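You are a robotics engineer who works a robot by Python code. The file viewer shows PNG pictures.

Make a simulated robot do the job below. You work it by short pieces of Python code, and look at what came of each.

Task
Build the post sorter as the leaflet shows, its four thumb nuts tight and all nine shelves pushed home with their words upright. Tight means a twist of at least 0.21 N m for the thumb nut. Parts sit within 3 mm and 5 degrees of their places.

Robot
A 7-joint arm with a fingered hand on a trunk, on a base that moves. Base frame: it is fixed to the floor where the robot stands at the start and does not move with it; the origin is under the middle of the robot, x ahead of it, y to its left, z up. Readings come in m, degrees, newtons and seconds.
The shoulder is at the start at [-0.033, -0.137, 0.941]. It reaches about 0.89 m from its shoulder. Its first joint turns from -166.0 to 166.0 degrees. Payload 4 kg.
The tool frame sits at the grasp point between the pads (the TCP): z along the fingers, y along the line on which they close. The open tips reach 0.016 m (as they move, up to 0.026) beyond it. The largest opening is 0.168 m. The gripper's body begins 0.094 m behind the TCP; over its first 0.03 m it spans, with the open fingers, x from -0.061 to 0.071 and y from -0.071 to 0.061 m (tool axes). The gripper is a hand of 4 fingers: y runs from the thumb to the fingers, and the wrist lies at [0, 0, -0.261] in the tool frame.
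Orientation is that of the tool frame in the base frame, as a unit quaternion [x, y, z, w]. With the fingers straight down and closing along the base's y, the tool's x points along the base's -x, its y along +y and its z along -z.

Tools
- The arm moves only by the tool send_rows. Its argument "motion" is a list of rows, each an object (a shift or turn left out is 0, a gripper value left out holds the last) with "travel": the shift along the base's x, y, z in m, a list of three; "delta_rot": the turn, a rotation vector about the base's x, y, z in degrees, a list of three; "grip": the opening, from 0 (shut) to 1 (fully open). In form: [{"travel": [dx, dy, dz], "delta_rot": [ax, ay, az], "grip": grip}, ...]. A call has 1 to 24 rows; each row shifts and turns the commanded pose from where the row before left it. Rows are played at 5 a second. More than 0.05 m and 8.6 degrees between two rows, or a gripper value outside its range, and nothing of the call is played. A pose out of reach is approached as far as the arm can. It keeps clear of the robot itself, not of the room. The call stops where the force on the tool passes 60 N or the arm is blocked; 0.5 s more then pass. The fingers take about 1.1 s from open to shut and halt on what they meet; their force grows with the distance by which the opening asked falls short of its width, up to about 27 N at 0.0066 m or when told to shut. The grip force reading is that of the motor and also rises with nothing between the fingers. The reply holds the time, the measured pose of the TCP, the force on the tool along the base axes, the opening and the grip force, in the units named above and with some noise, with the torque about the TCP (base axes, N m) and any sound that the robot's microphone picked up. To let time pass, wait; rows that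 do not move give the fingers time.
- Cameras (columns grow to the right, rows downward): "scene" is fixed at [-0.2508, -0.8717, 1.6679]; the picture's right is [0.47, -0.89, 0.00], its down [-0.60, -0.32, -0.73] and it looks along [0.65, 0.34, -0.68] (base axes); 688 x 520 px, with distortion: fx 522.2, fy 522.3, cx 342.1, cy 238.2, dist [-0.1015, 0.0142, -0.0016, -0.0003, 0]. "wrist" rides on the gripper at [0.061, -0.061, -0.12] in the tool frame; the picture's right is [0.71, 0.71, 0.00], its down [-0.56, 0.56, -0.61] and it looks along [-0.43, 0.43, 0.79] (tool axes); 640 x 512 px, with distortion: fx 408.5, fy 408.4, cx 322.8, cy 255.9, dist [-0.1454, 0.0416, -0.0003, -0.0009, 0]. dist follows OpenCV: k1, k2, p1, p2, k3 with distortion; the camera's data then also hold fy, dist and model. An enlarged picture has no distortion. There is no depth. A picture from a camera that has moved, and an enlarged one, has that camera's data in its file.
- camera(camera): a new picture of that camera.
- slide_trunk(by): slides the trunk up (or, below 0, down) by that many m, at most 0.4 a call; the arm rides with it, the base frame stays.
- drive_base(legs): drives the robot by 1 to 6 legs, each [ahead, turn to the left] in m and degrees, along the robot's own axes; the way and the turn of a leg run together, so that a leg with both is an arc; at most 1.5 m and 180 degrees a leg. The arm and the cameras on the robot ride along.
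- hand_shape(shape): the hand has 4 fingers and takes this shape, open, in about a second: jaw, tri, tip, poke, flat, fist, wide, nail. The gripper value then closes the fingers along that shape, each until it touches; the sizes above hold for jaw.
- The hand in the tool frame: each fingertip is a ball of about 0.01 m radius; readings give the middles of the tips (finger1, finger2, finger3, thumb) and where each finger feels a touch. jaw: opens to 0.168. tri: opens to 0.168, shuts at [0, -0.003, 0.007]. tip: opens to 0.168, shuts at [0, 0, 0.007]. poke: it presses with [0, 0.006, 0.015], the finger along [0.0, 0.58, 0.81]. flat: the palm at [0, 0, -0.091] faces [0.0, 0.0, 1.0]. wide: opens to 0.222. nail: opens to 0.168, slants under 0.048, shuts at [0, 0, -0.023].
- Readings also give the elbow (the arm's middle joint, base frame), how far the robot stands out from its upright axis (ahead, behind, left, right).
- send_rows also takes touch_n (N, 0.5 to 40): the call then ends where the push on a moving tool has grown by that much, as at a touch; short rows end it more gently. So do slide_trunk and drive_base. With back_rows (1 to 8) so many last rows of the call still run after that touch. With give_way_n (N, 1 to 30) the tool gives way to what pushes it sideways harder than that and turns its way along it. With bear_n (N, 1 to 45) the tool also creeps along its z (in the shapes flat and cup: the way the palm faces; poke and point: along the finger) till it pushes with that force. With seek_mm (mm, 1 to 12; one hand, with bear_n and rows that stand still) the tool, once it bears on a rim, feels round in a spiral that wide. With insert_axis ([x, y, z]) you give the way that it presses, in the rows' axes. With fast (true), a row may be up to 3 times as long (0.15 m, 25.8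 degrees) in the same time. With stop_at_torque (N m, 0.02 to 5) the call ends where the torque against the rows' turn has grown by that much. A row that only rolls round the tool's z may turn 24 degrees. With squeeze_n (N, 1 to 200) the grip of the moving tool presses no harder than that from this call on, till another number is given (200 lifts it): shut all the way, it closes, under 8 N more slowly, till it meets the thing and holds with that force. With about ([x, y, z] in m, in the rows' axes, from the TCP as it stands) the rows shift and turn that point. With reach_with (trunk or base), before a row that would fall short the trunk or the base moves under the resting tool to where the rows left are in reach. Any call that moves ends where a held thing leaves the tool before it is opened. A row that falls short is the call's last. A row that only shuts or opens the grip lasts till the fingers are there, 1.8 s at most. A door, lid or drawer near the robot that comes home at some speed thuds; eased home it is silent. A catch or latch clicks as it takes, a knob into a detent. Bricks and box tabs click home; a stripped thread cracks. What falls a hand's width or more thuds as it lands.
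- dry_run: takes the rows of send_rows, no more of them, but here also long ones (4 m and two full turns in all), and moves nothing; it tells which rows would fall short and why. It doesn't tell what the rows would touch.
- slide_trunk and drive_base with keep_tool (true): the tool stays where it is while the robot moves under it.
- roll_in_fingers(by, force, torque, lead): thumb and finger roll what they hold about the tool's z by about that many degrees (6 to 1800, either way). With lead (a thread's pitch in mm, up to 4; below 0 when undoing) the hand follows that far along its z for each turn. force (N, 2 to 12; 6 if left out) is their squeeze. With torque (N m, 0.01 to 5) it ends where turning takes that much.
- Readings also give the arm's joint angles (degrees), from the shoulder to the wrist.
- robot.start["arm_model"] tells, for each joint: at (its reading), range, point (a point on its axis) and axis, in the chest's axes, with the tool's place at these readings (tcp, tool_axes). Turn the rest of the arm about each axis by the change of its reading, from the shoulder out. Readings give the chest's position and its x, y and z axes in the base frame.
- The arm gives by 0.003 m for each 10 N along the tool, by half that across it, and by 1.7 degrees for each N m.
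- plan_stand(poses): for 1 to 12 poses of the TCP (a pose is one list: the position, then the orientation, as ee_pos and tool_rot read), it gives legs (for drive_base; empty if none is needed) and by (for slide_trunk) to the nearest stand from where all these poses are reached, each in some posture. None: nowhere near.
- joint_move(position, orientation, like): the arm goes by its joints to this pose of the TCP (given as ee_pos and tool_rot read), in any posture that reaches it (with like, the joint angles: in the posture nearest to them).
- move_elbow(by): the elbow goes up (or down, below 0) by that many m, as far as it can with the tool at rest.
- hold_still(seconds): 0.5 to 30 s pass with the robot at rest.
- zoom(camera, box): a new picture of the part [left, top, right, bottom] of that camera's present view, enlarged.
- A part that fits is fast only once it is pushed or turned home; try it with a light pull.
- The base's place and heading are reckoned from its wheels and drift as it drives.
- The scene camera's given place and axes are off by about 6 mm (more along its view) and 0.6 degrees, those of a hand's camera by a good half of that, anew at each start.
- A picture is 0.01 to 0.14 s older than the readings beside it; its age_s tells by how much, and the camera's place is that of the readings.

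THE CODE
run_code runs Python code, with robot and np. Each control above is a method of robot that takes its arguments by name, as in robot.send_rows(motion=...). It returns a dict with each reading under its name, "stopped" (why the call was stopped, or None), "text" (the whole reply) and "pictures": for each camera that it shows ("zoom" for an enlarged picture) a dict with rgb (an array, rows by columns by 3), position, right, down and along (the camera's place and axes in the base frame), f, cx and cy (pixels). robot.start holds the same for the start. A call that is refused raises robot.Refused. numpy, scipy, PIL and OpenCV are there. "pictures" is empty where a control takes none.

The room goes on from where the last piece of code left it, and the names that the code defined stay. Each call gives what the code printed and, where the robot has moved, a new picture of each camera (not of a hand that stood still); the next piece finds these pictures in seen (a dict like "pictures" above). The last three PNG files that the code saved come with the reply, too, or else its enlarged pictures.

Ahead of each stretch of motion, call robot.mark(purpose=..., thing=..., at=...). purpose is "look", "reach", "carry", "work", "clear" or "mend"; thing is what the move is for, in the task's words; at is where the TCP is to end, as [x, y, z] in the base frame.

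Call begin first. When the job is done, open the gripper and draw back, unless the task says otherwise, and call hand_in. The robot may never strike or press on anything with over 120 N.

Request:
begin()

```text
The code runs in /workdir/runs/start0.
clock: 0.0
ee_pos: [0.0313, -0.3771, 1.0596]
tool_rot: [0.0, 1.0, 0.0, 0.0]
contact_force: [-0.2, 0.2, 0.6]
torque: [-0.01, 0.01, -0.01]
gripper_width: 0.1679
grip_force: 0.0
shape: jaw
fingertips: [[0.0929, -0.0006, 0.0067], [0.0001, 0.0934, 0.0069], [-0.0926, 0.0007, 0.007], [0.0007, -0.0933, 0.0064]]
joint angles: [124.1, -34.1, -10.1, 100.1, -59.0, 90.0, -121.0]
elbow: [-0.0332, -0.1264, 1.285]
trunk travel left (down, up): [-0.505, 0.085]
robot x, y, heading: [0.0014, 0.0005, -0.1]
stands out: [0.255, 0.255, 0.267, 0.482]
chest position: [-0.0011, 0.001, 1.0211]
chest axes: [[1.0, 0.0, 0.0001], [0.0, 1.0, 0.0001], [-0.0001, -0.0001, 1.0]]
at 0 s; pictures: scene, wrist
```

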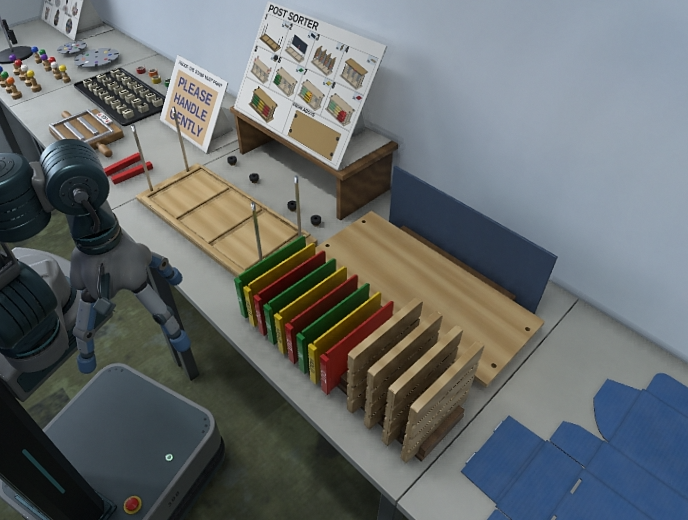

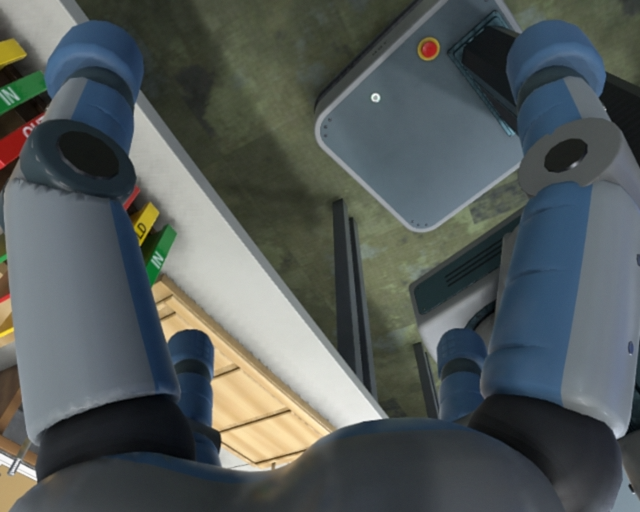

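```python
from PIL import Image
import json
print({k:v for k,v in robot.start.items() if k not in ('pictures','text')})
for k,p in robot.start['pictures'].items():
    print(k,{a:b for a,b in p.items() if a!='rgb'})
def zoom(cam,box,name):
    r=robot.zoom(camera=cam,box=box)
    p=r['pictures']['zoom']
    Image.fromarray(p['rgb']).save(name)
    return p
z=zoom('scene',[225,0,395,175],'z1.png'); print(z['rgb'].shape,{a:b for a,b in z.items() if a!='rgb'})
z=zoom('scene',[245,20,325,100],'z2.png')
z=zoom('scene',[305,35,385,115],'z3.png')
```

```text
{'stopped': None, 'clock': 0.0, 'ee_pos': [0.0313, -0.3771, 1.0596], 'tool_rot': [0.0, 1.0, 0.0, 0.0], 'contact_force': [-0.2, 0.2, 0.6], 'torque': [-0.01, 0.01, -0.01], 'gripper_width': 0.1679, 'grip_force': 0.0, 'shape': 'jaw', 'fingertips': [[0.0929, -0.0006, 0.0067], [0.0001, 0.0934, 0.0069], [-0.0926, 0.0007, 0.007], [0.0007, -0.0933, 0.0064]], 'joint angles': [124.1, -34.1, -10.1, 100.1, -59.0, 90.0, -121.0], 'elbow': [-0.0332, -0.1264, 1.285], 'trunk travel left (down, up)': [-0.505, 0.085], 'robot x, y, heading': [0.0014, 0.0005, -0.1], 'stands out': [0.255, 0.255, 0.267, 0.482], 'chest position': [-0.0011, 0.001, 1.0211], 'chest axes': [[1.0, 0.0, 0.0001], [0.0, 1.0, 0.0001], [-0.0001, -0.0001, 1.0]], 'arm_model': {'at': [124.09, -34.1, -10.05, 100.05, -59.03, 90.0, -120.96], 'range': [[-164.0, 164.0], [-135.0, 135.0], [-84.0, 118.0], [2.0, 147.0], [-84.0, 84.0], [-115.0, 115.0], [-172.0, 172.0]], 'point': [[0.0601, 0.0001, -0.1597], [-0.033, -0.1374, -0.0797], [-0.033, -0.1374, 0.0001], [-0.033, -0.127, 0.2646], [-0.0329, -0.3385, 0.3006], [0.0313, -0.3771, 0.3006], [0.0313, -0.3771, 0.2306]], 'axis': [[-0.0001, -0.0001, -1.0], [-0.0001, -0.0001, -1.0], [1.0, 0.0001, -0.0001], [1.0, 0.0001, -0.0001], [-0.0001, 0.0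, -1.0], [0.5144, 0.8575, -0.0001], [0.0, -0.0001, -1.0]], 'slides': [False, False, False, False, False, False, False], 'tcp': [0.0313, -0.3771, 0.0398], 'tool_axes': [[-1.0, 0.0, 0.0], [0.0, 1.0, -0.0001], [0.0, -0.0001, -1.0]]}}
scene {'position': array([-0.2508, -0.8717,  1.6679]), 'right': array([ 0.4652, -0.8852,  0.    ]), 'down': array([-0.6038, -0.3173, -0.7313]), 'along': array([ 0.6473,  0.3402, -0.6821]), 'f': 522.2, 'cx': 342.1, 'cy': 238.2, 'fy': 522.3, 'dist': array([-0.1015,  0.0142, -0.0016, -0.0003,  0.    ]), 'model': 'radial', 'age_s': 0.099}
wrist {'position': array([-0.0299, -0.4386,  1.1805]), 'right': array([-0.7073,  0.7069,  0.0008]), 'down': array([0.5576, 0.5573, 0.6152]), 'along': array([ 0.4345,  0.4356, -0.7883]), 'f': 408.5, 'cx': 322.8, 'cy': 255.9, 'fy': 408.4, 'dist': array([-0.1454,  0.0416, -0.0003, -0.0009,  0.    ]), 'model': 'radial', 'age_s': 0.05}
(516, 688, 3) {'position': array([-0.2508, -0.8717,  1.6679]), 'right': array([ 0.4652, -0.8852,  0.    ]), 'down': array([-0.6038, -0.3173, -0.7313]), 'along': array([ 0.6473,  0.3402, -0.6821]), 'f': 1490.4, 'cx': 437.9, 'cy': 696.4, 'age_s': 0.099}
at 0 s; pictures: z1.png, z2.png, z3.png
```

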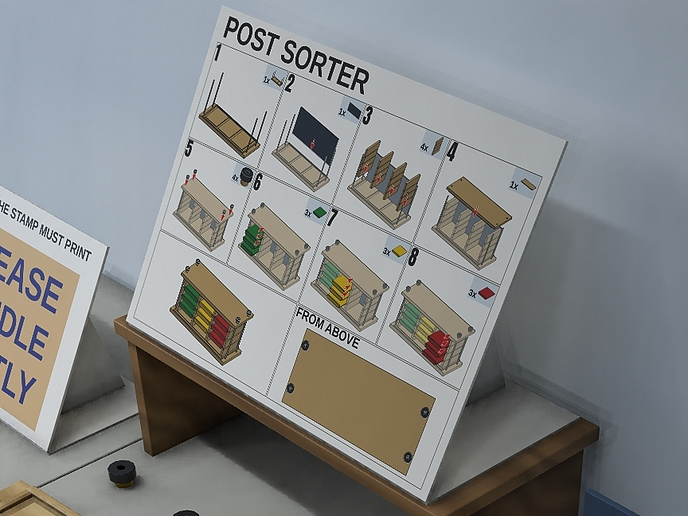

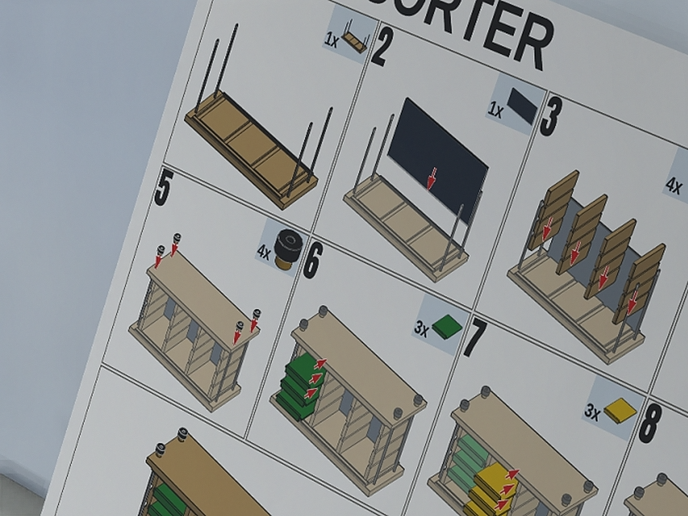

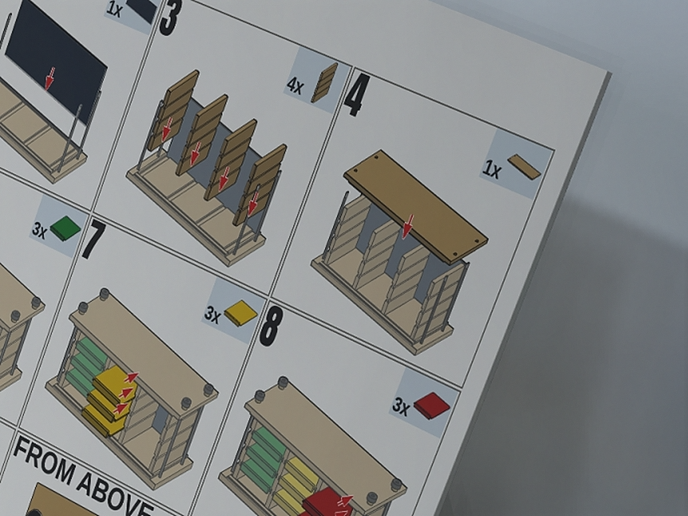

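```python
z=zoom('scene',[228,75,308,135],'z1.png')
z=zoom('scene',[280,80,370,165],'z2.png')
z=zoom('scene',[120,100,340,290],'z3.png')
```

```text
at 0 s; pictures: z1.png, z2.png, z3.png
```

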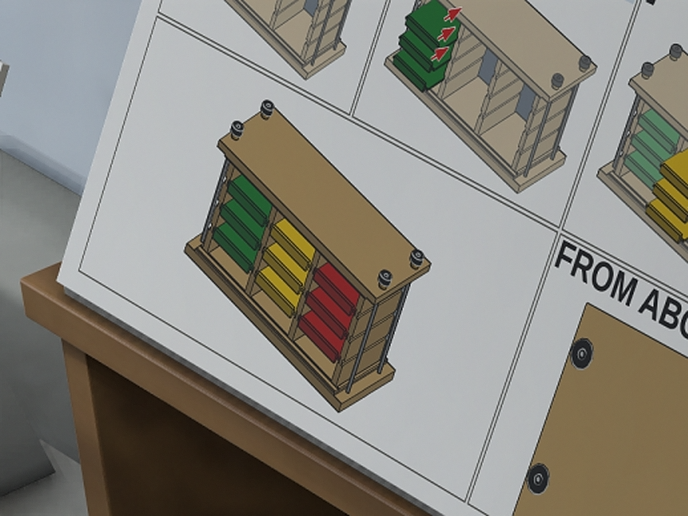

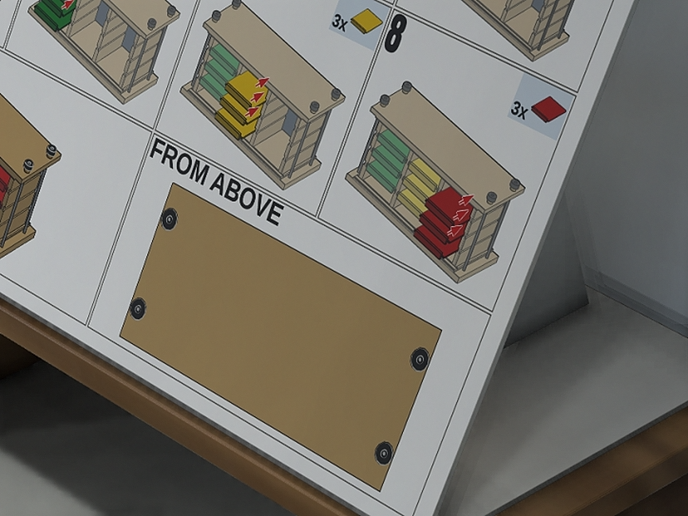

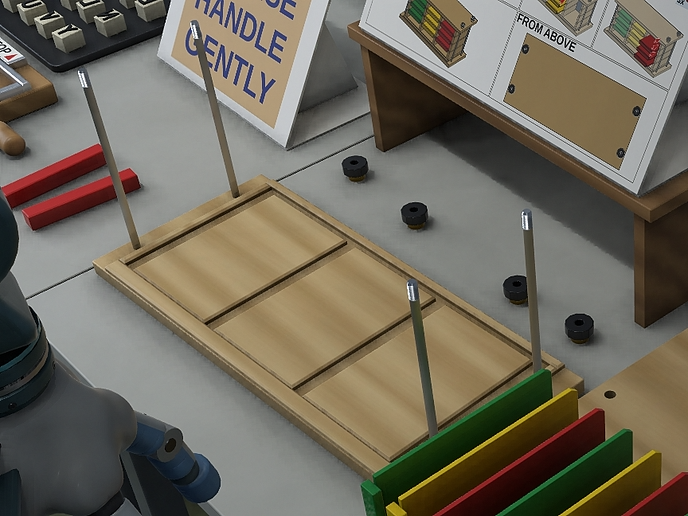

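```python
z=zoom('scene',[220,225,400,400],'z1.png')
z=zoom('scene',[325,290,505,470],'z2.png')
z=zoom('scene',[300,150,580,400],'z3.png')
```

```text
at 0 s; pictures: z1.png, z2.png, z3.png
```

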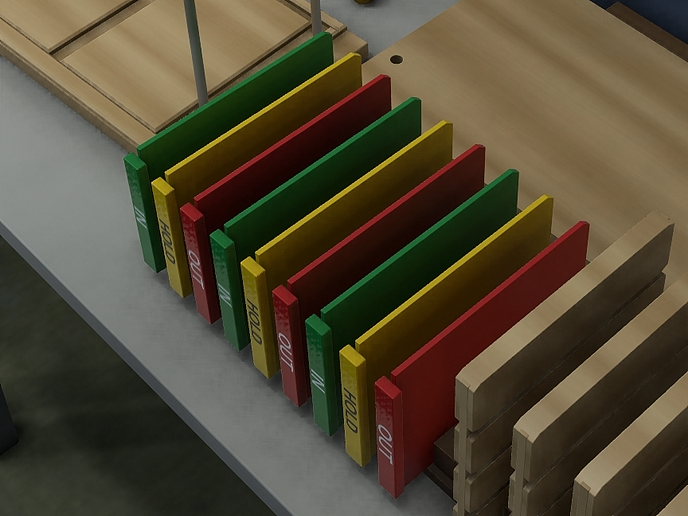

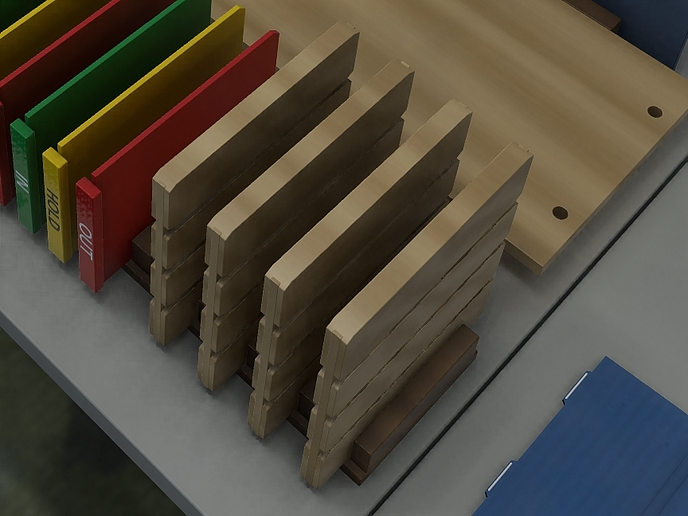

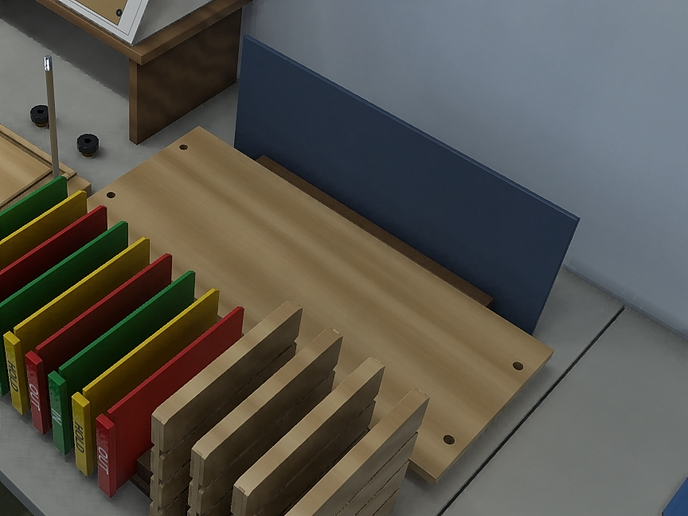

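```python
import cv2
from scipy.spatial.transform import Rotation as Rot
np.set_printoptions(precision=4,suppress=True,linewidth=150)
def ray(p,u,v):
    fx=p['f']; fy=p.get('fy',fx)
    if 'dist' in p and p['dist'] is not None:
        K=np.array([[fx,0,p['cx']],[0,fy,p['cy']],[0,0,1.]])
        xy=cv2.undistortPointsIter(np.array([[[u,v]]],float),K,np.array(p['dist'],float),None,None,(3,50,1e-9))[0,0]
    else:
        xy=np.array([(u-p['cx'])/fx,(v-p['cy'])/fy])
    d=xy[0]*np.array(p['right'])+xy[1]*np.array(p['down'])+np.array(p['along'])
    return np.array(p['position'],float),d/np.linalg.norm(d)
def onplane(p,u,v,val,ax=2):
    o,d=ray(p,u,v); return o+d*(val-o[ax])/d[ax]
def proj(p,X):
    X=np.atleast_2d(X)-np.array(p['position'])
    x=X@np.array(p['right']);y=X@np.array(p['down']);z=X@np.array(p['along'])
    x=x/z;y=y/z
    if 'dist' in p and p['dist'] is not None:
        k1,k2,p1,p2,k3=p['dist']; r2=x*x+y*y; f=1+k1*r2+k2*r2**2+k3*r2**3
        x,y=x*f+2*p1*x*y+p2*(r2+2*x*x), y*f+p1*(r2+2*y*y)+2*p2*x*y
    return np.stack([p['f']*x+p['cx'],p.get('fy',p['f'])*y+p['cy']],1)
def tri(*obs):
    A=np.zeros((3,3));b=np.zeros(3);R=[]
    for p,u,v in obs:
        o,d=ray(p,u,v);M=np.eye(3)-np.outer(d,d);A+=M;b+=M@o;R.append((o,M))
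    X=np.linalg.solve(A,b)
    return X,[round(float(np.linalg.norm(M@(X-o))),4) for o,M in R]
S0=robot.start['pictures']['scene'];W0=robot.start['pictures']['wrist']
Za=zoom('scene',[125,140,239,226],'z1.png')
Zb=zoom('scene',[220,165,334,251],'z2.png')
Zc=zoom('wrist',[130,190,370,480],'z3.png')
```

```text
at 0 s; pictures: z1.png, z2.png, z3.png
```

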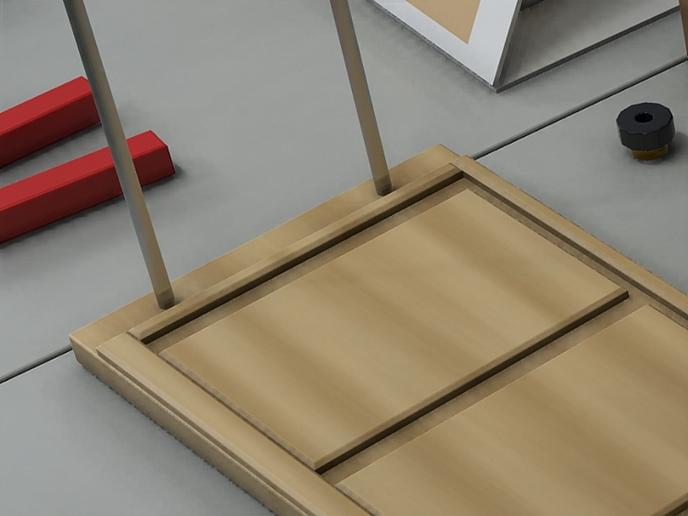

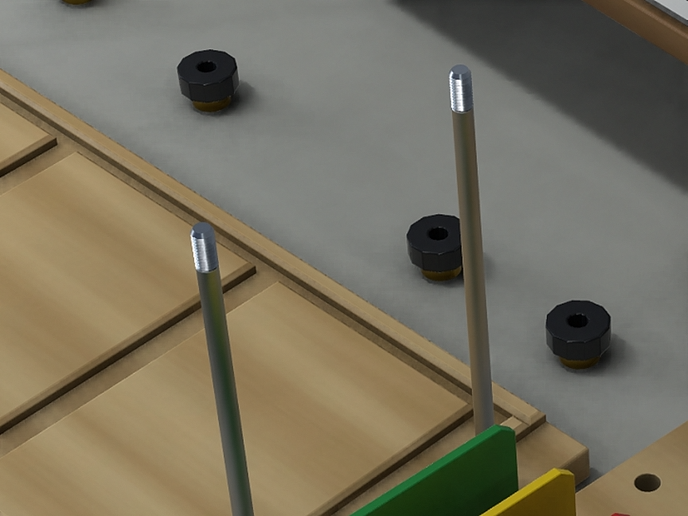

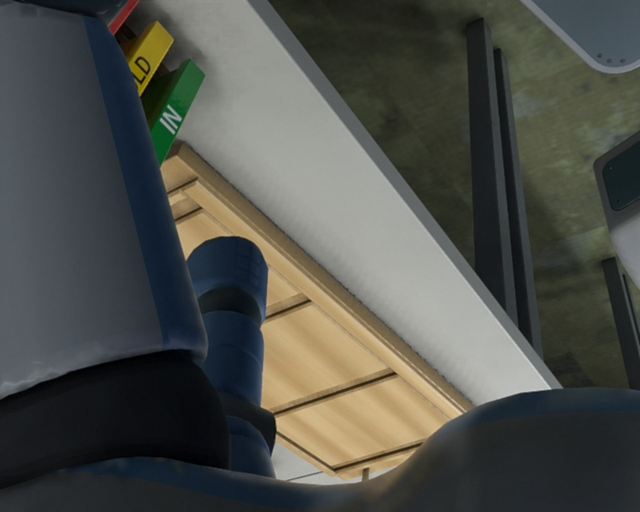

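```python
print(tri((Za,168,303),(Zc,366,469)))
print(tri((Za,317,467),(Zc,397,375)))
print(tri((Za,143,343),(Zc,430,445)))
Zd=zoom('scene',[225,240,339,326],'z1.png')
Ze=zoom('scene',[280,310,394,396],'z2.png')
Zf=zoom('wrist',[0,20,200,300],'z3.png')
```

```text
(array([ 0.3269, -0.138 ,  0.9907]), [0.0231, 0.0231])
(array([ 0.4106, -0.0664,  0.8389]), [0.0008, 0.0008])
(array([ 0.3734, -0.0457,  0.9166]), [0.0117, 0.0117])
at 0 s; pictures: z1.png, z2.png, z3.png
```

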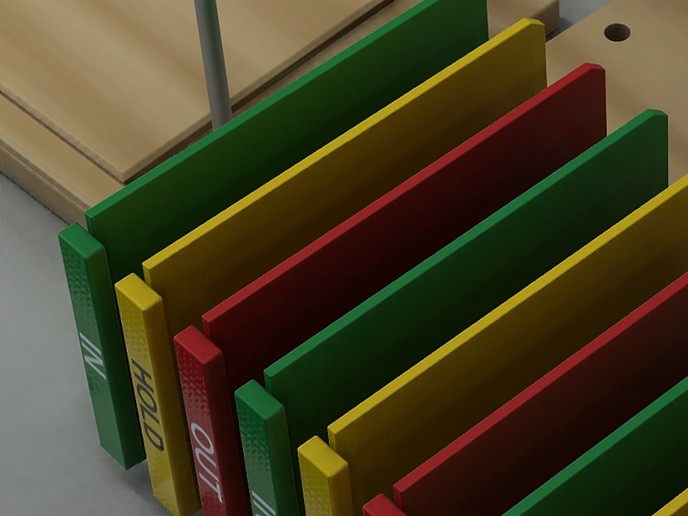

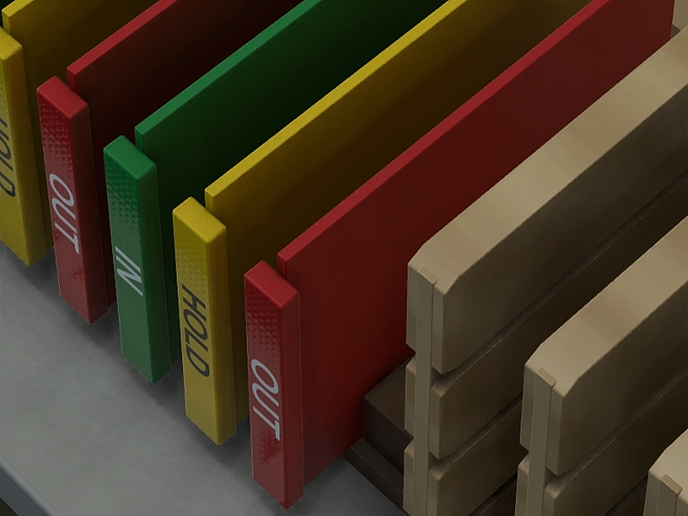

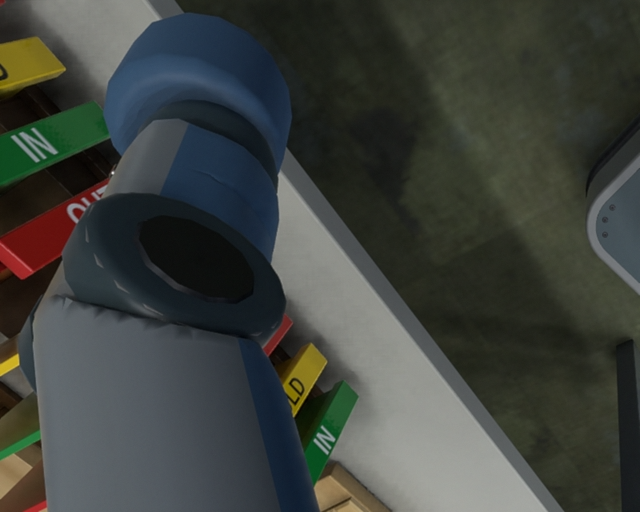

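```python
Zg=zoom('wrist',[125,195,205,305],'z1.png')
Zh=zoom('wrist',[0,10,100,170],'z2.png')
Zi=zoom('wrist',[220,360,340,480],'z3.png')
```

```text
at 0 s; pictures: z1.png, z2.png, z3.png
```

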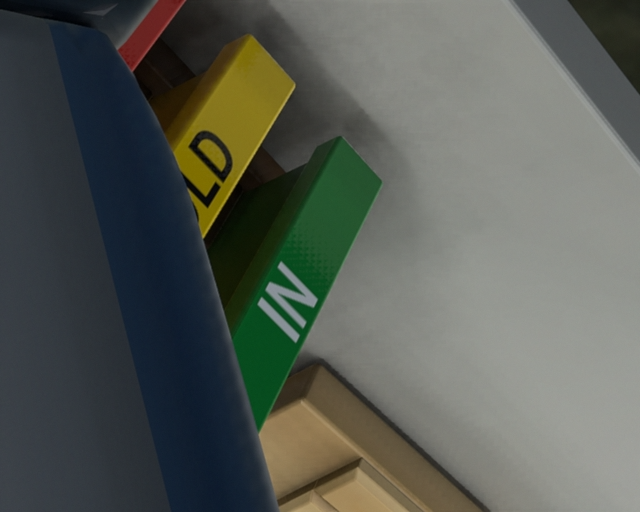

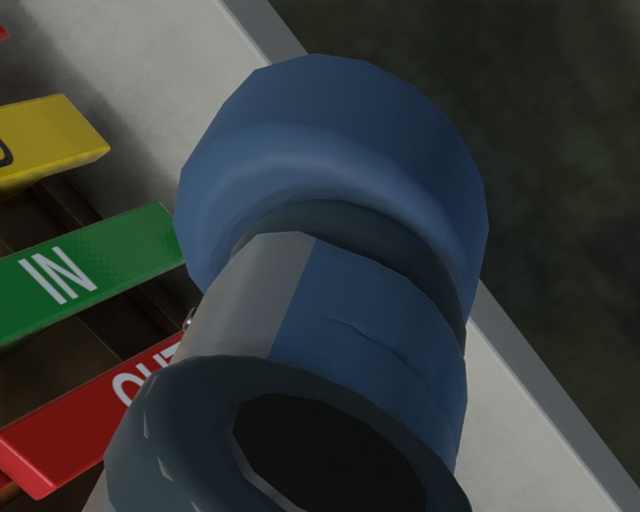

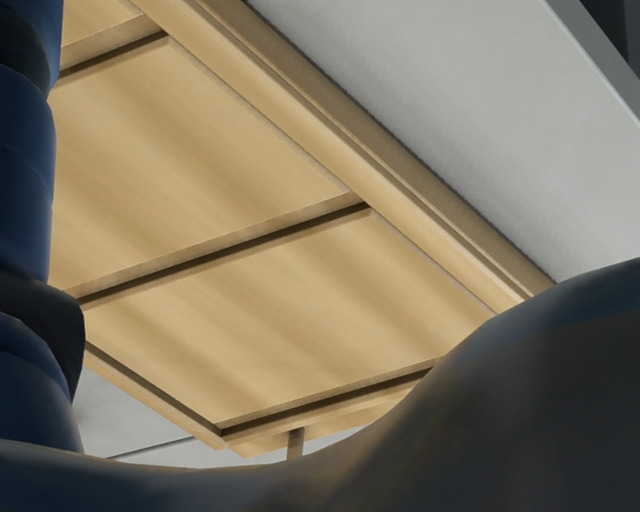

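```python
print('green bar bottom, right corner',tri((Zd,125,469),(Zg,341,136)))
print('pad1 front right',tri((Za,315,465),(Zi,372,210)))
print('rod back left foot',tri((Za,383,190),(Zi,296,429)))
print('pad1 back left',tri((Za,467,188),(Zi,217,424)))
print('IN centre',tri((Zd,93,357),(Zg,288,302)))
print('IN2 centre',tri((Zd,261,513),(Zh,57,276)))
print('yellow1 bottom',tri((Zd,168,517),(Zg,250,35)))
print('red1 top',tri((Zd,195,350),(Zh,0,432)), tri((Zd,175,338),(Zh,40,497)))
```

```text
green bar bottom, right corner (array([ 0.2429, -0.3903,  0.8317]), [0.0023, 0.0023])
pad1 front right (array([ 0.4122, -0.0638,  0.8376]), [0.0009, 0.0009])
rod back left foot (array([0.5833, 0.044 , 0.8328]), [0.0018, 0.0018])
pad1 back left (array([0.6011, 0.0099, 0.8348]), [0.0005, 0.0005])
IN centre (array([ 0.2451, -0.3836,  0.8841]), [0.0022, 0.0022])
IN2 centre (array([ 0.1467, -0.5206,  0.9706]), [0.0149, 0.0149])
yellow1 bottom (array([ 0.2291, -0.4187,  0.8383]), [0.0021, 0.0021])
red1 top (array([ 0.1527, -0.5014,  1.0144]), [0.02, 0.02]) (array([ 0.1577, -0.4927,  1.0134]), [0.0173, 0.0173])
at 0 s; pictures: none, as the robot has not moved
```

```python
def ortho(p,z,x0,x1,y0,y1,res,name,org=np.zeros(2),ang=0,grid=0.05):
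    # picture: up = +x, left = +y in frame (org,ang)
    xs=np.arange(x1,x0,-res);ys=np.arange(y1,y0,-res)
    X,Y=np.meshgrid(xs,ys,indexing='ij');c,s=np.cos(np.radians(ang)),np.sin(np.radians(ang))
    P=np.stack([org[0]+c*X-s*Y,org[1]+s*X+c*Y,np.full_like(X,z)],-1)
    uv=proj(p,P.reshape(-1,3)).reshape(*X.shape,2).astype(np.float32)
    im=cv2.remap(p['rgb'],uv[...,0],uv[...,1],cv2.INTER_CUBIC).copy()
    if grid:
        for g in np.arange(np.ceil(x0/grid)*grid,x1,grid):
            r=int(round((x1-g)/res));cv2.line(im,(0,r),(8,r),(255,0,255),1);cv2.putText(im,'%.3f'%g,(10,r+4),0,0.35,(255,0,255),1)
        for g in np.arange(np.ceil(y0/grid)*grid,y1,grid):
            r=int(round((y1-g)/res));cv2.line(im,(r,0),(r,8),(255,0,255),1);cv2.putText(im,'%.3f'%g,(r-16,20),0,0.35,(255,0,255),1)
    if name: Image.fromarray(im).save(name)
    return im
ortho(S0,0.82,-0.1,0.95,-0.95,0.35,0.0013,'o1.png',grid=0.1)
for n,(u,v) in dict(FL=(70,336),BL=(442,145),rodFL=(167,305),rodBL=(383,190),p1FL=(160,353),p1FR=(315,465),p1BR=(626,290),p1BL=(467,188),p2FL=(337,483),p2BL=(648,305)).items():
    print(n,onplane(Za,u,v,0.836))
for uv in [(113,207),(395,505)]: print(onplane(S0,*uv,0.82))
```

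```text
FL [0.431  0.0928 0.836 ]
BL [0.6222 0.0421 0.836 ]
rodFL [0.4677 0.0707 0.836 ]
rodBL [0.5806 0.043  0.836 ]
p1FL [0.4404 0.0494 0.836 ]
p1FR [ 0.4137 -0.0609  0.836 ]
p1BR [ 0.5715 -0.1034  0.836 ]
p1BL [0.6001 0.0094 0.836 ]
p2FL [ 0.4091 -0.0767  0.836 ]
p2BL [ 0.5672 -0.1187  0.836 ]
[0.3817 0.1327 0.82  ]
[ 0.0492 -0.8078  0.82  ]
at 0 s; pictures: o1.png
```

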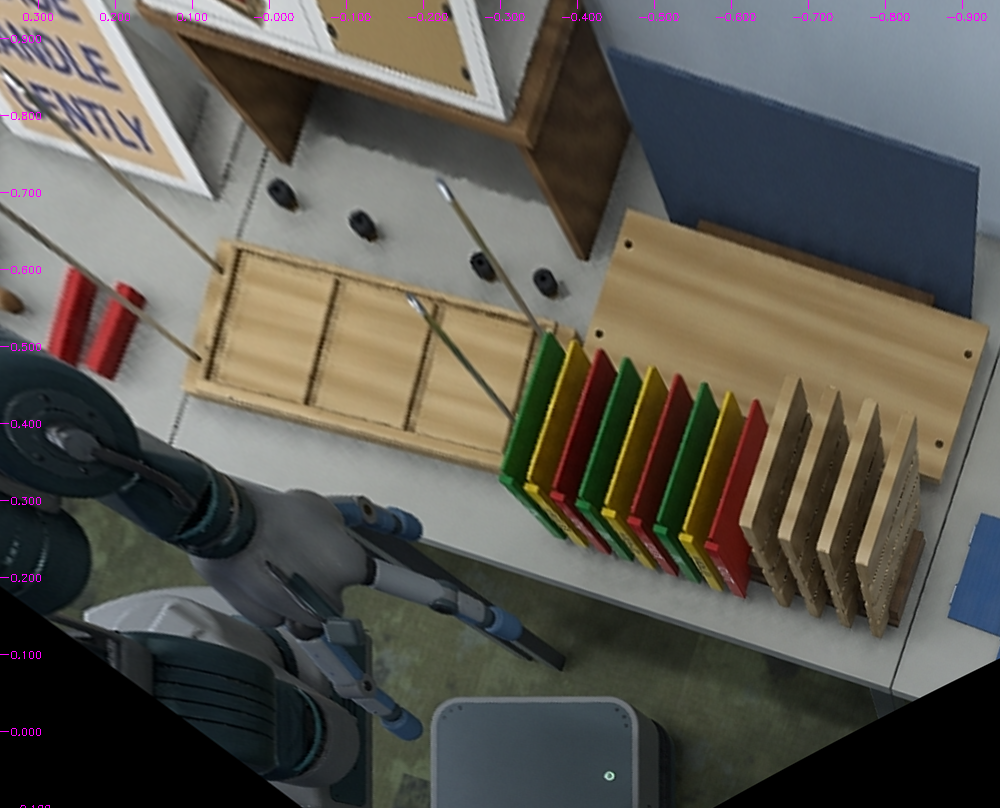

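```python
import time
Zj=zoom('scene',[455,305,569,391],'z1.png')
Zk=zoom('scene',[305,180,419,266],'z2.png')
Zl=zoom('scene',[470,240,584,326],'z3.png')
```

```text
at 0 s; pictures: z1.png, z2.png, z3.png
```

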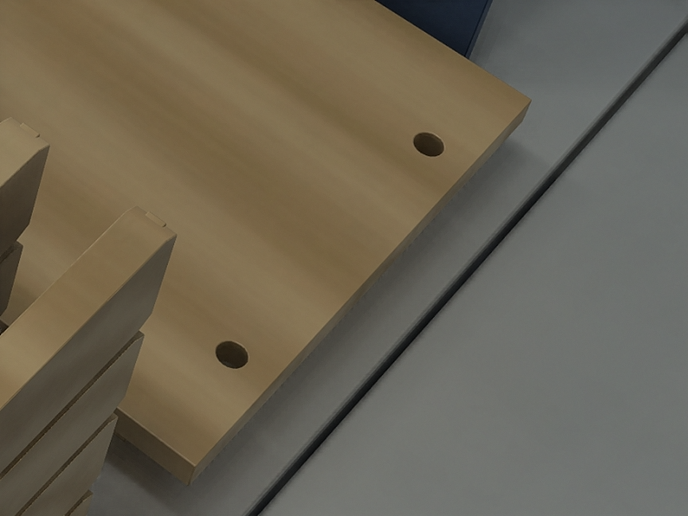

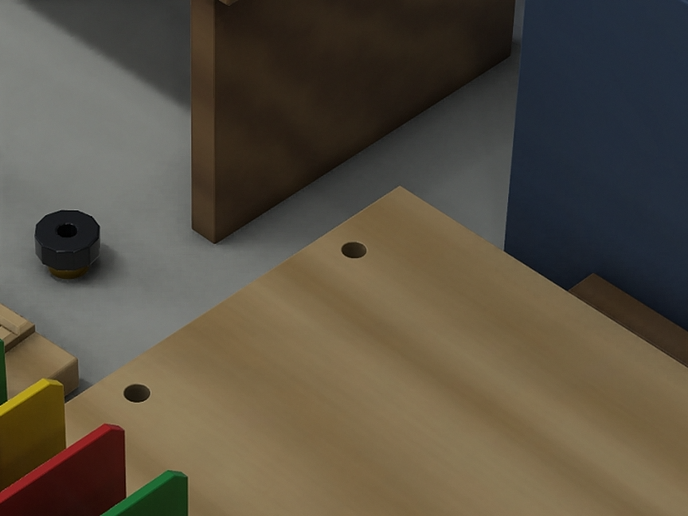

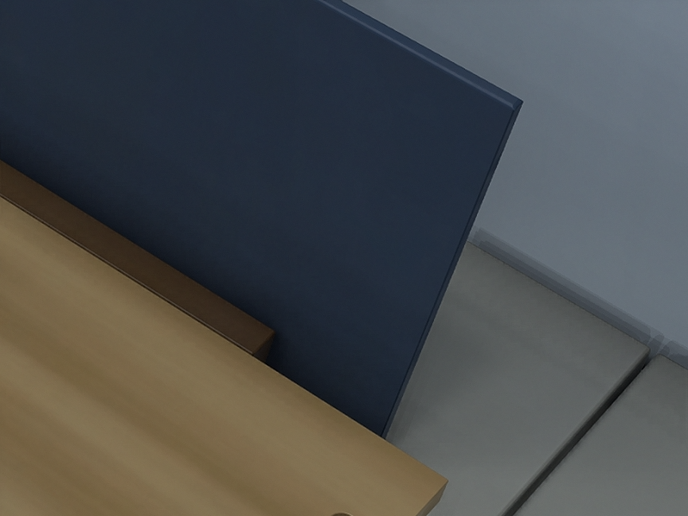

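```python
Zm=zoom('scene',[375,385,489,471],'z1.png')
Zn=zoom('scene',[385,290,499,376],'z2.png')
Zo=zoom('scene',[325,345,439,431],'z3.png')
```

```text
at 0 s; pictures: z1.png, z2.png, z3.png
```

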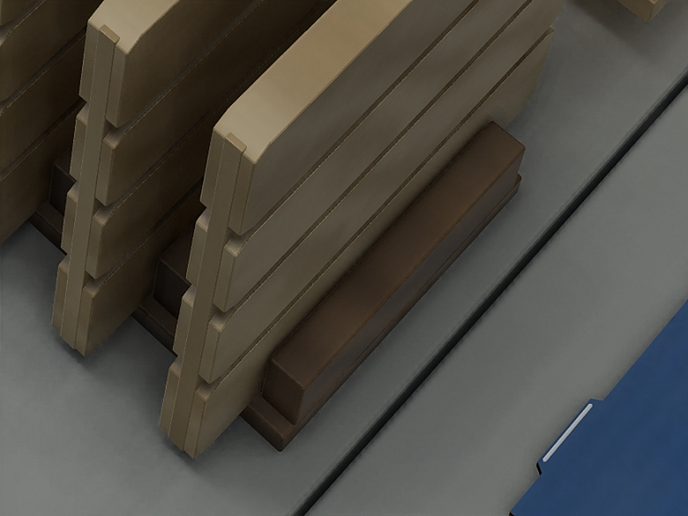

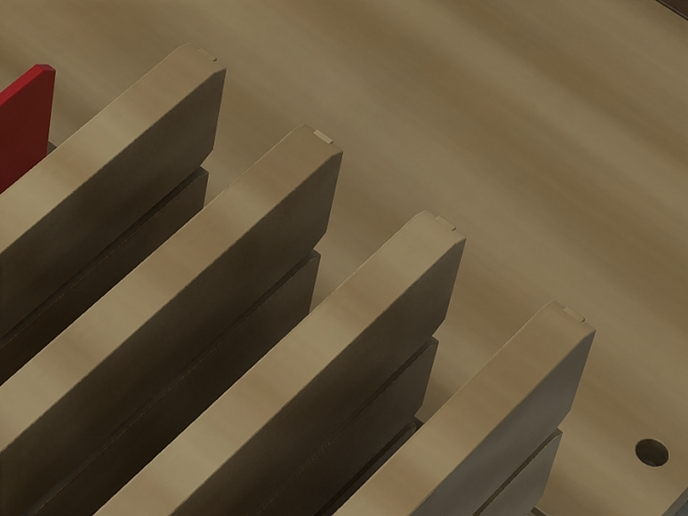

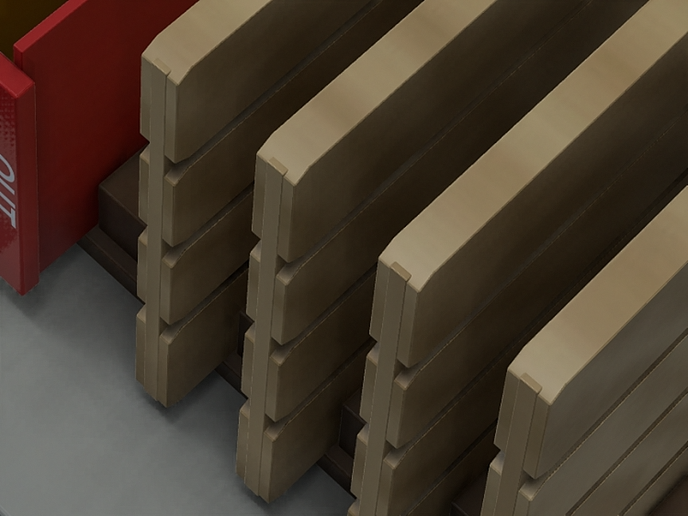

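```python
def height(p,uv,xy):
    o,d=ray(p,*uv); t=np.dot(np.array(xy[:2])-o[:2],d[:2])/np.dot(d[:2],d[:2]); X=o+t*d
    return X[2],np.linalg.norm(X[:2]-xy[:2])
T=0.82
b=onplane(Za,78,361,T);print('base FL bottom',b,height(Za,(70,336),b))
b=onplane(Zb,589,476,T);print('base BR bottom',b,height(Zb,(588,451),b))
zb=0.832
rFL=onplane(Za,167,305,zb);rBL=onplane(Za,383,190,zb);print(rFL,rBL,np.linalg.norm(rFL-rBL))
Zp=zoom('scene',[120,100,234,186],'z1.png')
print('wall4 front bottom',onplane(Zm,194,457,T+0.006)); 
print('rack corner',onplane(Zm,283,450,T),onplane(Zm,520,187,T))
for z in (0.832,0.85,0.86,0.87):
    h=[onplane(Zk,137,393,z),onplane(Zk,353,250,z),onplane(Zj,231,354,z),onplane(Zj,428,144,z)]
    c=[onplane(Zk,401,186,z),onplane(Zj,531,100,z),onplane(Zj,194,466,z)]
    print(z,np.array(h),np.linalg.norm(h[0]-h[1]),np.linalg.norm(h[2]-h[3]),np.linalg.norm(h[0]-h[2]),np.linalg.norm(h[1]-h[3]),np.linalg.norm(c[0]-c[1]),np.linalg.norm(c[2]-c[1]))
bl=onplane(Za,442,145,zb);br=onplane(Zb,588,451,zb);fl=onplane(Za,70,336,zb)
print(bl,br,fl,np.linalg.norm(bl-br),np.linalg.norm(bl-fl),np.degrees(np.arctan2((br-bl)[0],-(br-bl)[1])))
```

```text
base FL bottom [0.4324 0.0953 0.82  ] (np.float64(0.8339937013391543), np.float64(0.00027530400737282916))
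base BR bottom [ 0.5082 -0.4079  0.82  ] (np.float64(0.8335222361461471), np.float64(4.064935931253454e-05))
[0.4711 0.0752 0.832 ] [0.5846 0.0474 0.832 ] 0.11687557160527641
wall4 front bottom [ 0.1183 -0.7968  0.826 ]
rack corner [ 0.1347 -0.8183  0.82  ] [ 0.245  -0.8536  0.82  ]
0.832 [[ 0.5048 -0.4365  0.832 ]
 [ 0.6191 -0.4737  0.832 ]
 [ 0.364  -0.8712  0.832 ]
 [ 0.4785 -0.9084  0.832 ]] 0.12012606056756267 0.12031013756839899 0.4569380407855227 0.456946795477515 0.4861481186095175 0.20608480079027558
0.85 [[ 0.4886 -0.4459  0.85  ]
 [ 0.6003 -0.4822  0.85  ]
 [ 0.3508 -0.8713  0.85  ]
 [ 0.4628 -0.9076  0.85  ]] 0.1175393048668614 0.11771941801315167 0.44709848493657023 0.44710705110785914 0.47567956240067527 0.20164703740443382
0.86 [[ 0.4795 -0.4511  0.86  ]
 [ 0.5899 -0.487   0.86  ]
 [ 0.3434 -0.8713  0.86  ]
 [ 0.454  -0.9072  0.86  ]] 0.11610221836647186 0.11628012937134768 0.4416320650204854 0.44164052645805035 0.46986369784020726 0.19918161330118864
0.87 [[ 0.4705 -0.4563  0.87  ]
 [ 0.5795 -0.4917  0.87  ]
 [ 0.3361 -0.8713  0.87  ]
 [ 0.4453 -0.9068  0.87  ]] 0.11466513186608221 0.11484084072954365 0.4361656451044007 0.43617400180824156 0.4640478332797392 0.19671618919794337
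[0.6264 0.0465 0.832 ] [ 0.5097 -0.4071  0.832 ] [0.4343 0.0974 0.832 ] 0.46839183226362757 0.19870734508657364 -14.42855667294658
at 0 s; pictures: z1.png
```

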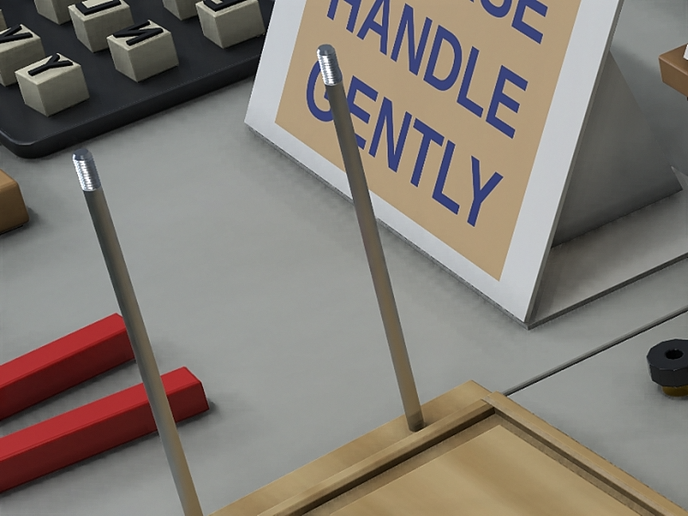

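```python
Zq=zoom('scene',[50,215,230,390],'z1.png')
Zr=zoom('scene',[110,240,224,360],'z2.png')
Zs=zoom('scene',[0,120,260,400],'z3.png')
tips=np.array(robot.start['fingertips']);R0=Rot.from_quat(robot.start['tool_rot']).as_matrix()
P=np.array(robot.start['ee_pos'])+tips@R0.T
print(P,proj(Zq,P),proj(W0,P))
```

```text
[[-0.0616 -0.3777  1.0529]
 [ 0.0312 -0.2837  1.0527]
 [ 0.1239 -0.3764  1.0526]
 [ 0.0306 -0.4704  1.0532]] [[207.7289 438.5189]
 [217.5002 238.0552]
 [464.5872 185.1023]
 [485.2067 371.4759]] [[540.2194  48.6543]
 [458.3353 341.4454]
 [189.4786 341.5441]
 [103.4867  47.0852]]
at 0 s; pictures: z1.png, z2.png, z3.png
```

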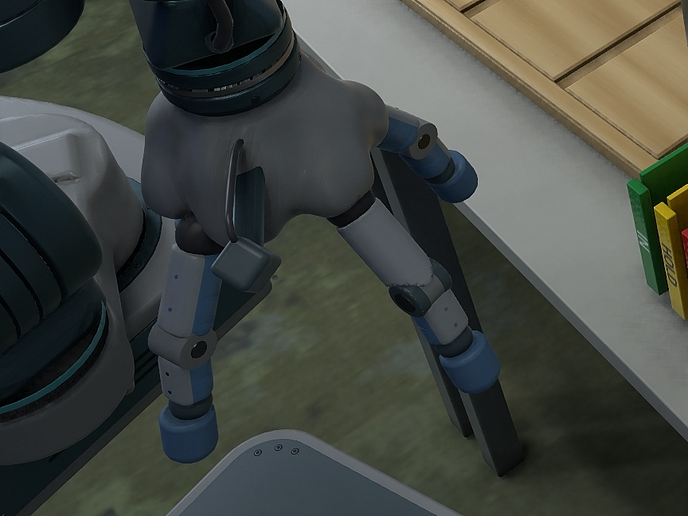

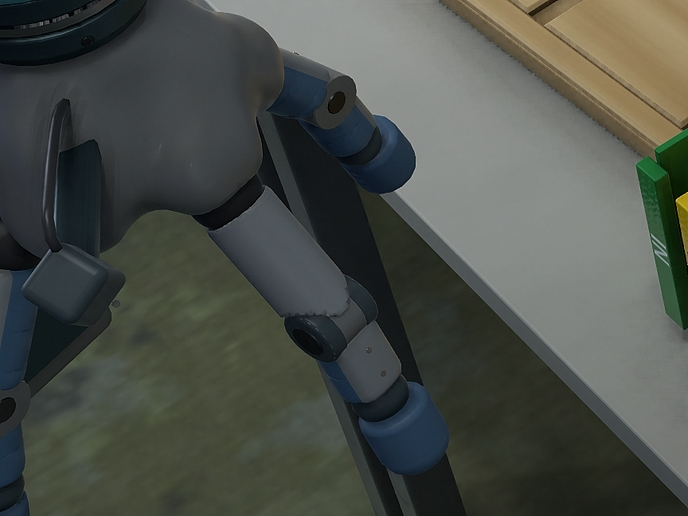

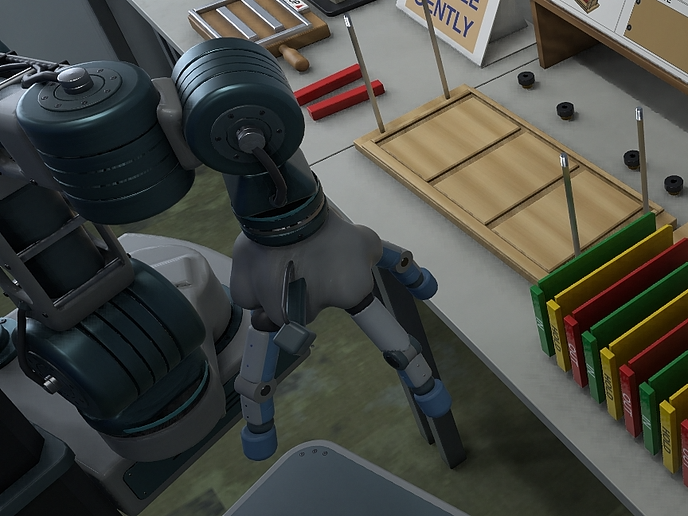

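```python
ee=np.array(robot.start['ee_pos'])
for n,uv in dict(base=(345,203),mid=(422,288),neck=(455,343),tip=(473,367)).items():
    X=onplane(Zq,uv[0]+13,uv[1]+5,0.0313,0); print(n,R0.T@(X-ee))
for n,uv in dict(base=(197,232),mid=(180,346),neck=(187,408),tip=(189,433)).items():
    X=onplane(Zq,uv[0]+17,uv[1]+5,-0.3771,1); print(n,R0.T@(X-ee))
zb=0.834
rFL=onplane(Za,167,305,zb);rBL=onplane(Za,383,190,zb)
print(rFL,rBL,height(Zp,(81,153),rFL),height(Zp,(326,49),rBL),height(Zp,(91,189),rFL))
zt=height(Zp,(81,153),rFL)[0]
for p,uv in((Zp,(81,153)),(Zp,(326,49)),(Zb,(203,229)),(Zb,(460,71))): print(onplane(p,*uv,zt))
# wall 4
b=onplane(Zm,194,457,0.829);print('wall4',b,height(Zm,(253,163),b),[height(Zm,uv,b)[0] for uv in((240,235),(224,310),(210,385))])
# shelf 9
b=onplane(Ze,288,508,0.829);print('shelf9',b,height(Ze,(282,306),b))
b=onplane(Zd,125,469,0.829);print('shelf1',b,height(Zd,(84,256),b))
```

```text
base [ 0.     -0.0416 -0.0884]
mid [ 0.     -0.0754 -0.0448]
neck [ 0.     -0.0854 -0.0072]
tip [ 0.     -0.0927  0.0082]
base [ 0.0461 -0.     -0.0928]
mid [ 0.0771 -0.     -0.0438]
neck [ 0.0883 -0.     -0.0082]
tip [0.0932 0.     0.0063]
[0.4694 0.0729 0.834 ] [0.5826 0.0452 0.834 ] (np.float64(1.0312260567578329), np.float64(0.0011154174492446754)) (np.float64(1.0298532535797271), np.float64(0.0018097240892087539)) (np.float64(1.0146641139697077), np.float64(0.0005966932701825907))
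[0.4703 0.0723 1.0312]
[0.5822 0.042  1.0312]
[ 0.3616 -0.3558  1.0312]
[ 0.4735 -0.3845  1.0312]
wall4 [ 0.1169 -0.7971  0.829 ] (np.float64(0.9970807903362111), np.float64(0.00012444785923327684)) [np.float64(0.9605276491539841), np.float64(0.9193055107996232), np.float64(0.8751741622640438)]
shelf9 [ 0.1679 -0.6222  0.829 ] (np.float64(0.936244023571542), np.float64(0.00038565016436843815))
shelf1 [ 0.242  -0.3903  0.829 ] (np.float64(0.9364252114698847), np.float64(0.0007030775604684472))
at 0 s; pictures: none, as the robot has not moved
```

```python
AM=robot.start['arm_model']
AT=np.array(AM['at']);PT=np.array(AM['point']);AX=np.array(AM['axis']);RG=np.array(AM['range'])
AX=AX/np.linalg.norm(AX,axis=1)[:,None]
def fk(q,chest=np.array([0,0,1.0211]),hd=0):
    R=Rot.from_euler('z',hd,degrees=True).as_matrix();t=np.array(chest,float);pts=[];axs=[]
    for i in range(7):
        pts.append(R@PT[i]+t);axs.append(R@AX[i])
        Ri=Rot.from_rotvec(AX[i]*np.radians(q[i]-AT[i])).as_matrix()
        t=t+R@(PT[i]-Ri@PT[i]);R=R@Ri
    return R@np.array(AM['tcp'])+t,R@np.array(AM['tool_axes']).T,np.array(pts),np.array(axs)
p,R,pts,axs=fk(np.zeros(7));print(p,R,pts,axs,sep='\n')
r=robot.dry_run(motion=[{'travel':[0.3,0,0.1],'delta_rot':[0,0,30]}]);print(r)
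# back panel, wall
def tf(P,ang=-19.0):
    P=np.atleast_2d(P);c,s=np.cos(np.radians(ang)),np.sin(np.radians(ang))
    return np.stack([c*P[:,0]+s*P[:,1],-s*P[:,0]+c*P[:,1],P[:,2]],1).squeeze()
Zt=zoom('scene',[360,155,474,241],'z1.png')
for z in (0.99,0.995,1.0):
    print('panel top R',tf(onplane(Zl,521,102,z)),'L',tf(onplane(S0,395,166,z)))
print('table back edge',tf(onplane(Zl,648,347,.82)),tf(onplane(Zl,470,243,.82)))
print('top corners',[tf(onplane(p,u,v,0.862)) for p,u,v in((Zk,401,186),(Zj,531,100),(Zj,194,466))])
print('shelf9 back',tf(onplane(Zn,55,70,0.94)),'front',tf(onplane(Ze,282,306,0.936)),'shelf1',tf(onplane(Zd,84,256,0.936)))
print('wall back',[tf(onplane(Zn,u,v,0.997)) for u,v in((226,70),(342,152),(465,239),(595,330))])
print('wall front',[tf(onplane(Zo,u,v,0.997)) for u,v in((178,85),(294,183),(421,291),(550,403))])
for z in (0.85,0.86):print('holder',tf(onplane(Zl,275,330,z)),tf(onplane(Zk,593,272,z)))
print('leaflet stand leg',tf(onplane(Zk,215,243,.82)),tf(onplane(Zk,193,228,.82)),tf(onplane(Zk,512,55,.82)))
```

```text
[0.2262 0.0002 1.8306]
[[ 0.0001 -1.      0.0001]
 [ 1.      0.0001  0.0002]
 [-0.0002  0.0001  1.    ]]
[[0.0601 0.0001 0.8614]
 [0.2262 0.0001 0.9414]
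 [0.2262 0.0001 1.0212]
 [0.2622 0.0001 1.2834]
 [0.2262 0.0002 1.4949]
 [0.2262 0.0001 1.5698]
 [0.2262 0.0001 1.6398]]
[[-0.0001 -0.0001 -1.    ]
 [-0.0001 -0.0001 -1.    ]
 [ 0.0001  1.     -0.0001]
 [ 0.0001  1.     -0.0001]
 [ 1.     -0.0001 -0.0002]
 [ 0.0001  1.     -0.0002]
 [ 0.0001  0.0002  1.    ]]
{'stopped': None, 'text': "would fall short: row 1 (row 1: the arm would meet the robot's body; short by 0.313 m and 30.0 degrees; another posture of the arm reaches the last pose; with reach_with the robot looks for a place from which the rows are in reach)\nfingertips at the last pose, as now bent (base frame): [[0.251, -0.424, 1.153], [0.285, -0.297, 1.153], [0.412, -0.331, 1.153], [0.378, -0.458, 1.153]]", 'would fall short': "row 1 (row 1: the arm would meet the robot's body; short by 0.313 m and 30.0 degrees; another posture of the arm reaches the last pose; with reach_with the robot looks for a place from which the rows are in reach)", 'fingertips at the last pose, as now bent (base frame)': [[0.251, -0.424, 1.153], [0.285, -0.297, 1.153], [0.412, -0.331, 1.153], [0.378, -0.458, 1.153]], 'pictures': {}}
panel top R [ 0.8024 -0.6894  0.99  ] L [ 0.7937 -0.2854  0.99  ]
panel top R [ 0.7968 -0.691   0.995 ] L [ 0.7882 -0.29    0.995 ]
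panel top R [ 0.7913 -0.6925  1.    ] L [ 0.7827 -0.2945  1.    ]
table back edge [ 0.9104 -0.7329  0.82  ] [ 0.909  -0.6609  0.82  ]
top corners [array([ 0.7562, -0.2556,  0.862 ]), array([ 0.7643, -0.7243,  0.862 ]), array([ 0.5657, -0.7276,  0.862 ])]
shelf9 back [ 0.5337 -0.5252  0.94  ] front [ 0.3617 -0.5338  0.936 ] shelf1 [ 0.3567 -0.2902  0.936 ]
wall back [array([ 0.5311, -0.5884,  0.997 ]), array([ 0.5319, -0.6298,  0.997 ]), array([ 0.5327, -0.6714,  0.997 ]), array([ 0.5337, -0.713 ,  0.997 ])]
wall front [array([ 0.3681, -0.5908,  0.997 ]), array([ 0.3692, -0.6319,  0.997 ]), array([ 0.3702, -0.6745,  0.997 ]), array([ 0.3707, -0.7156,  0.997 ])]
holder [ 0.7903 -0.6439  0.85  ] [ 0.7842 -0.3347  0.85  ]
holder [ 0.7812 -0.6471  0.86  ] [ 0.7752 -0.3417  0.86  ]
leaflet stand leg [ 0.7111 -0.1947  0.82  ] [ 0.711  -0.1815  0.82  ] [ 0.8934 -0.1924  0.82  ]
at 0 s; pictures: scene, wrist, z1.png
```

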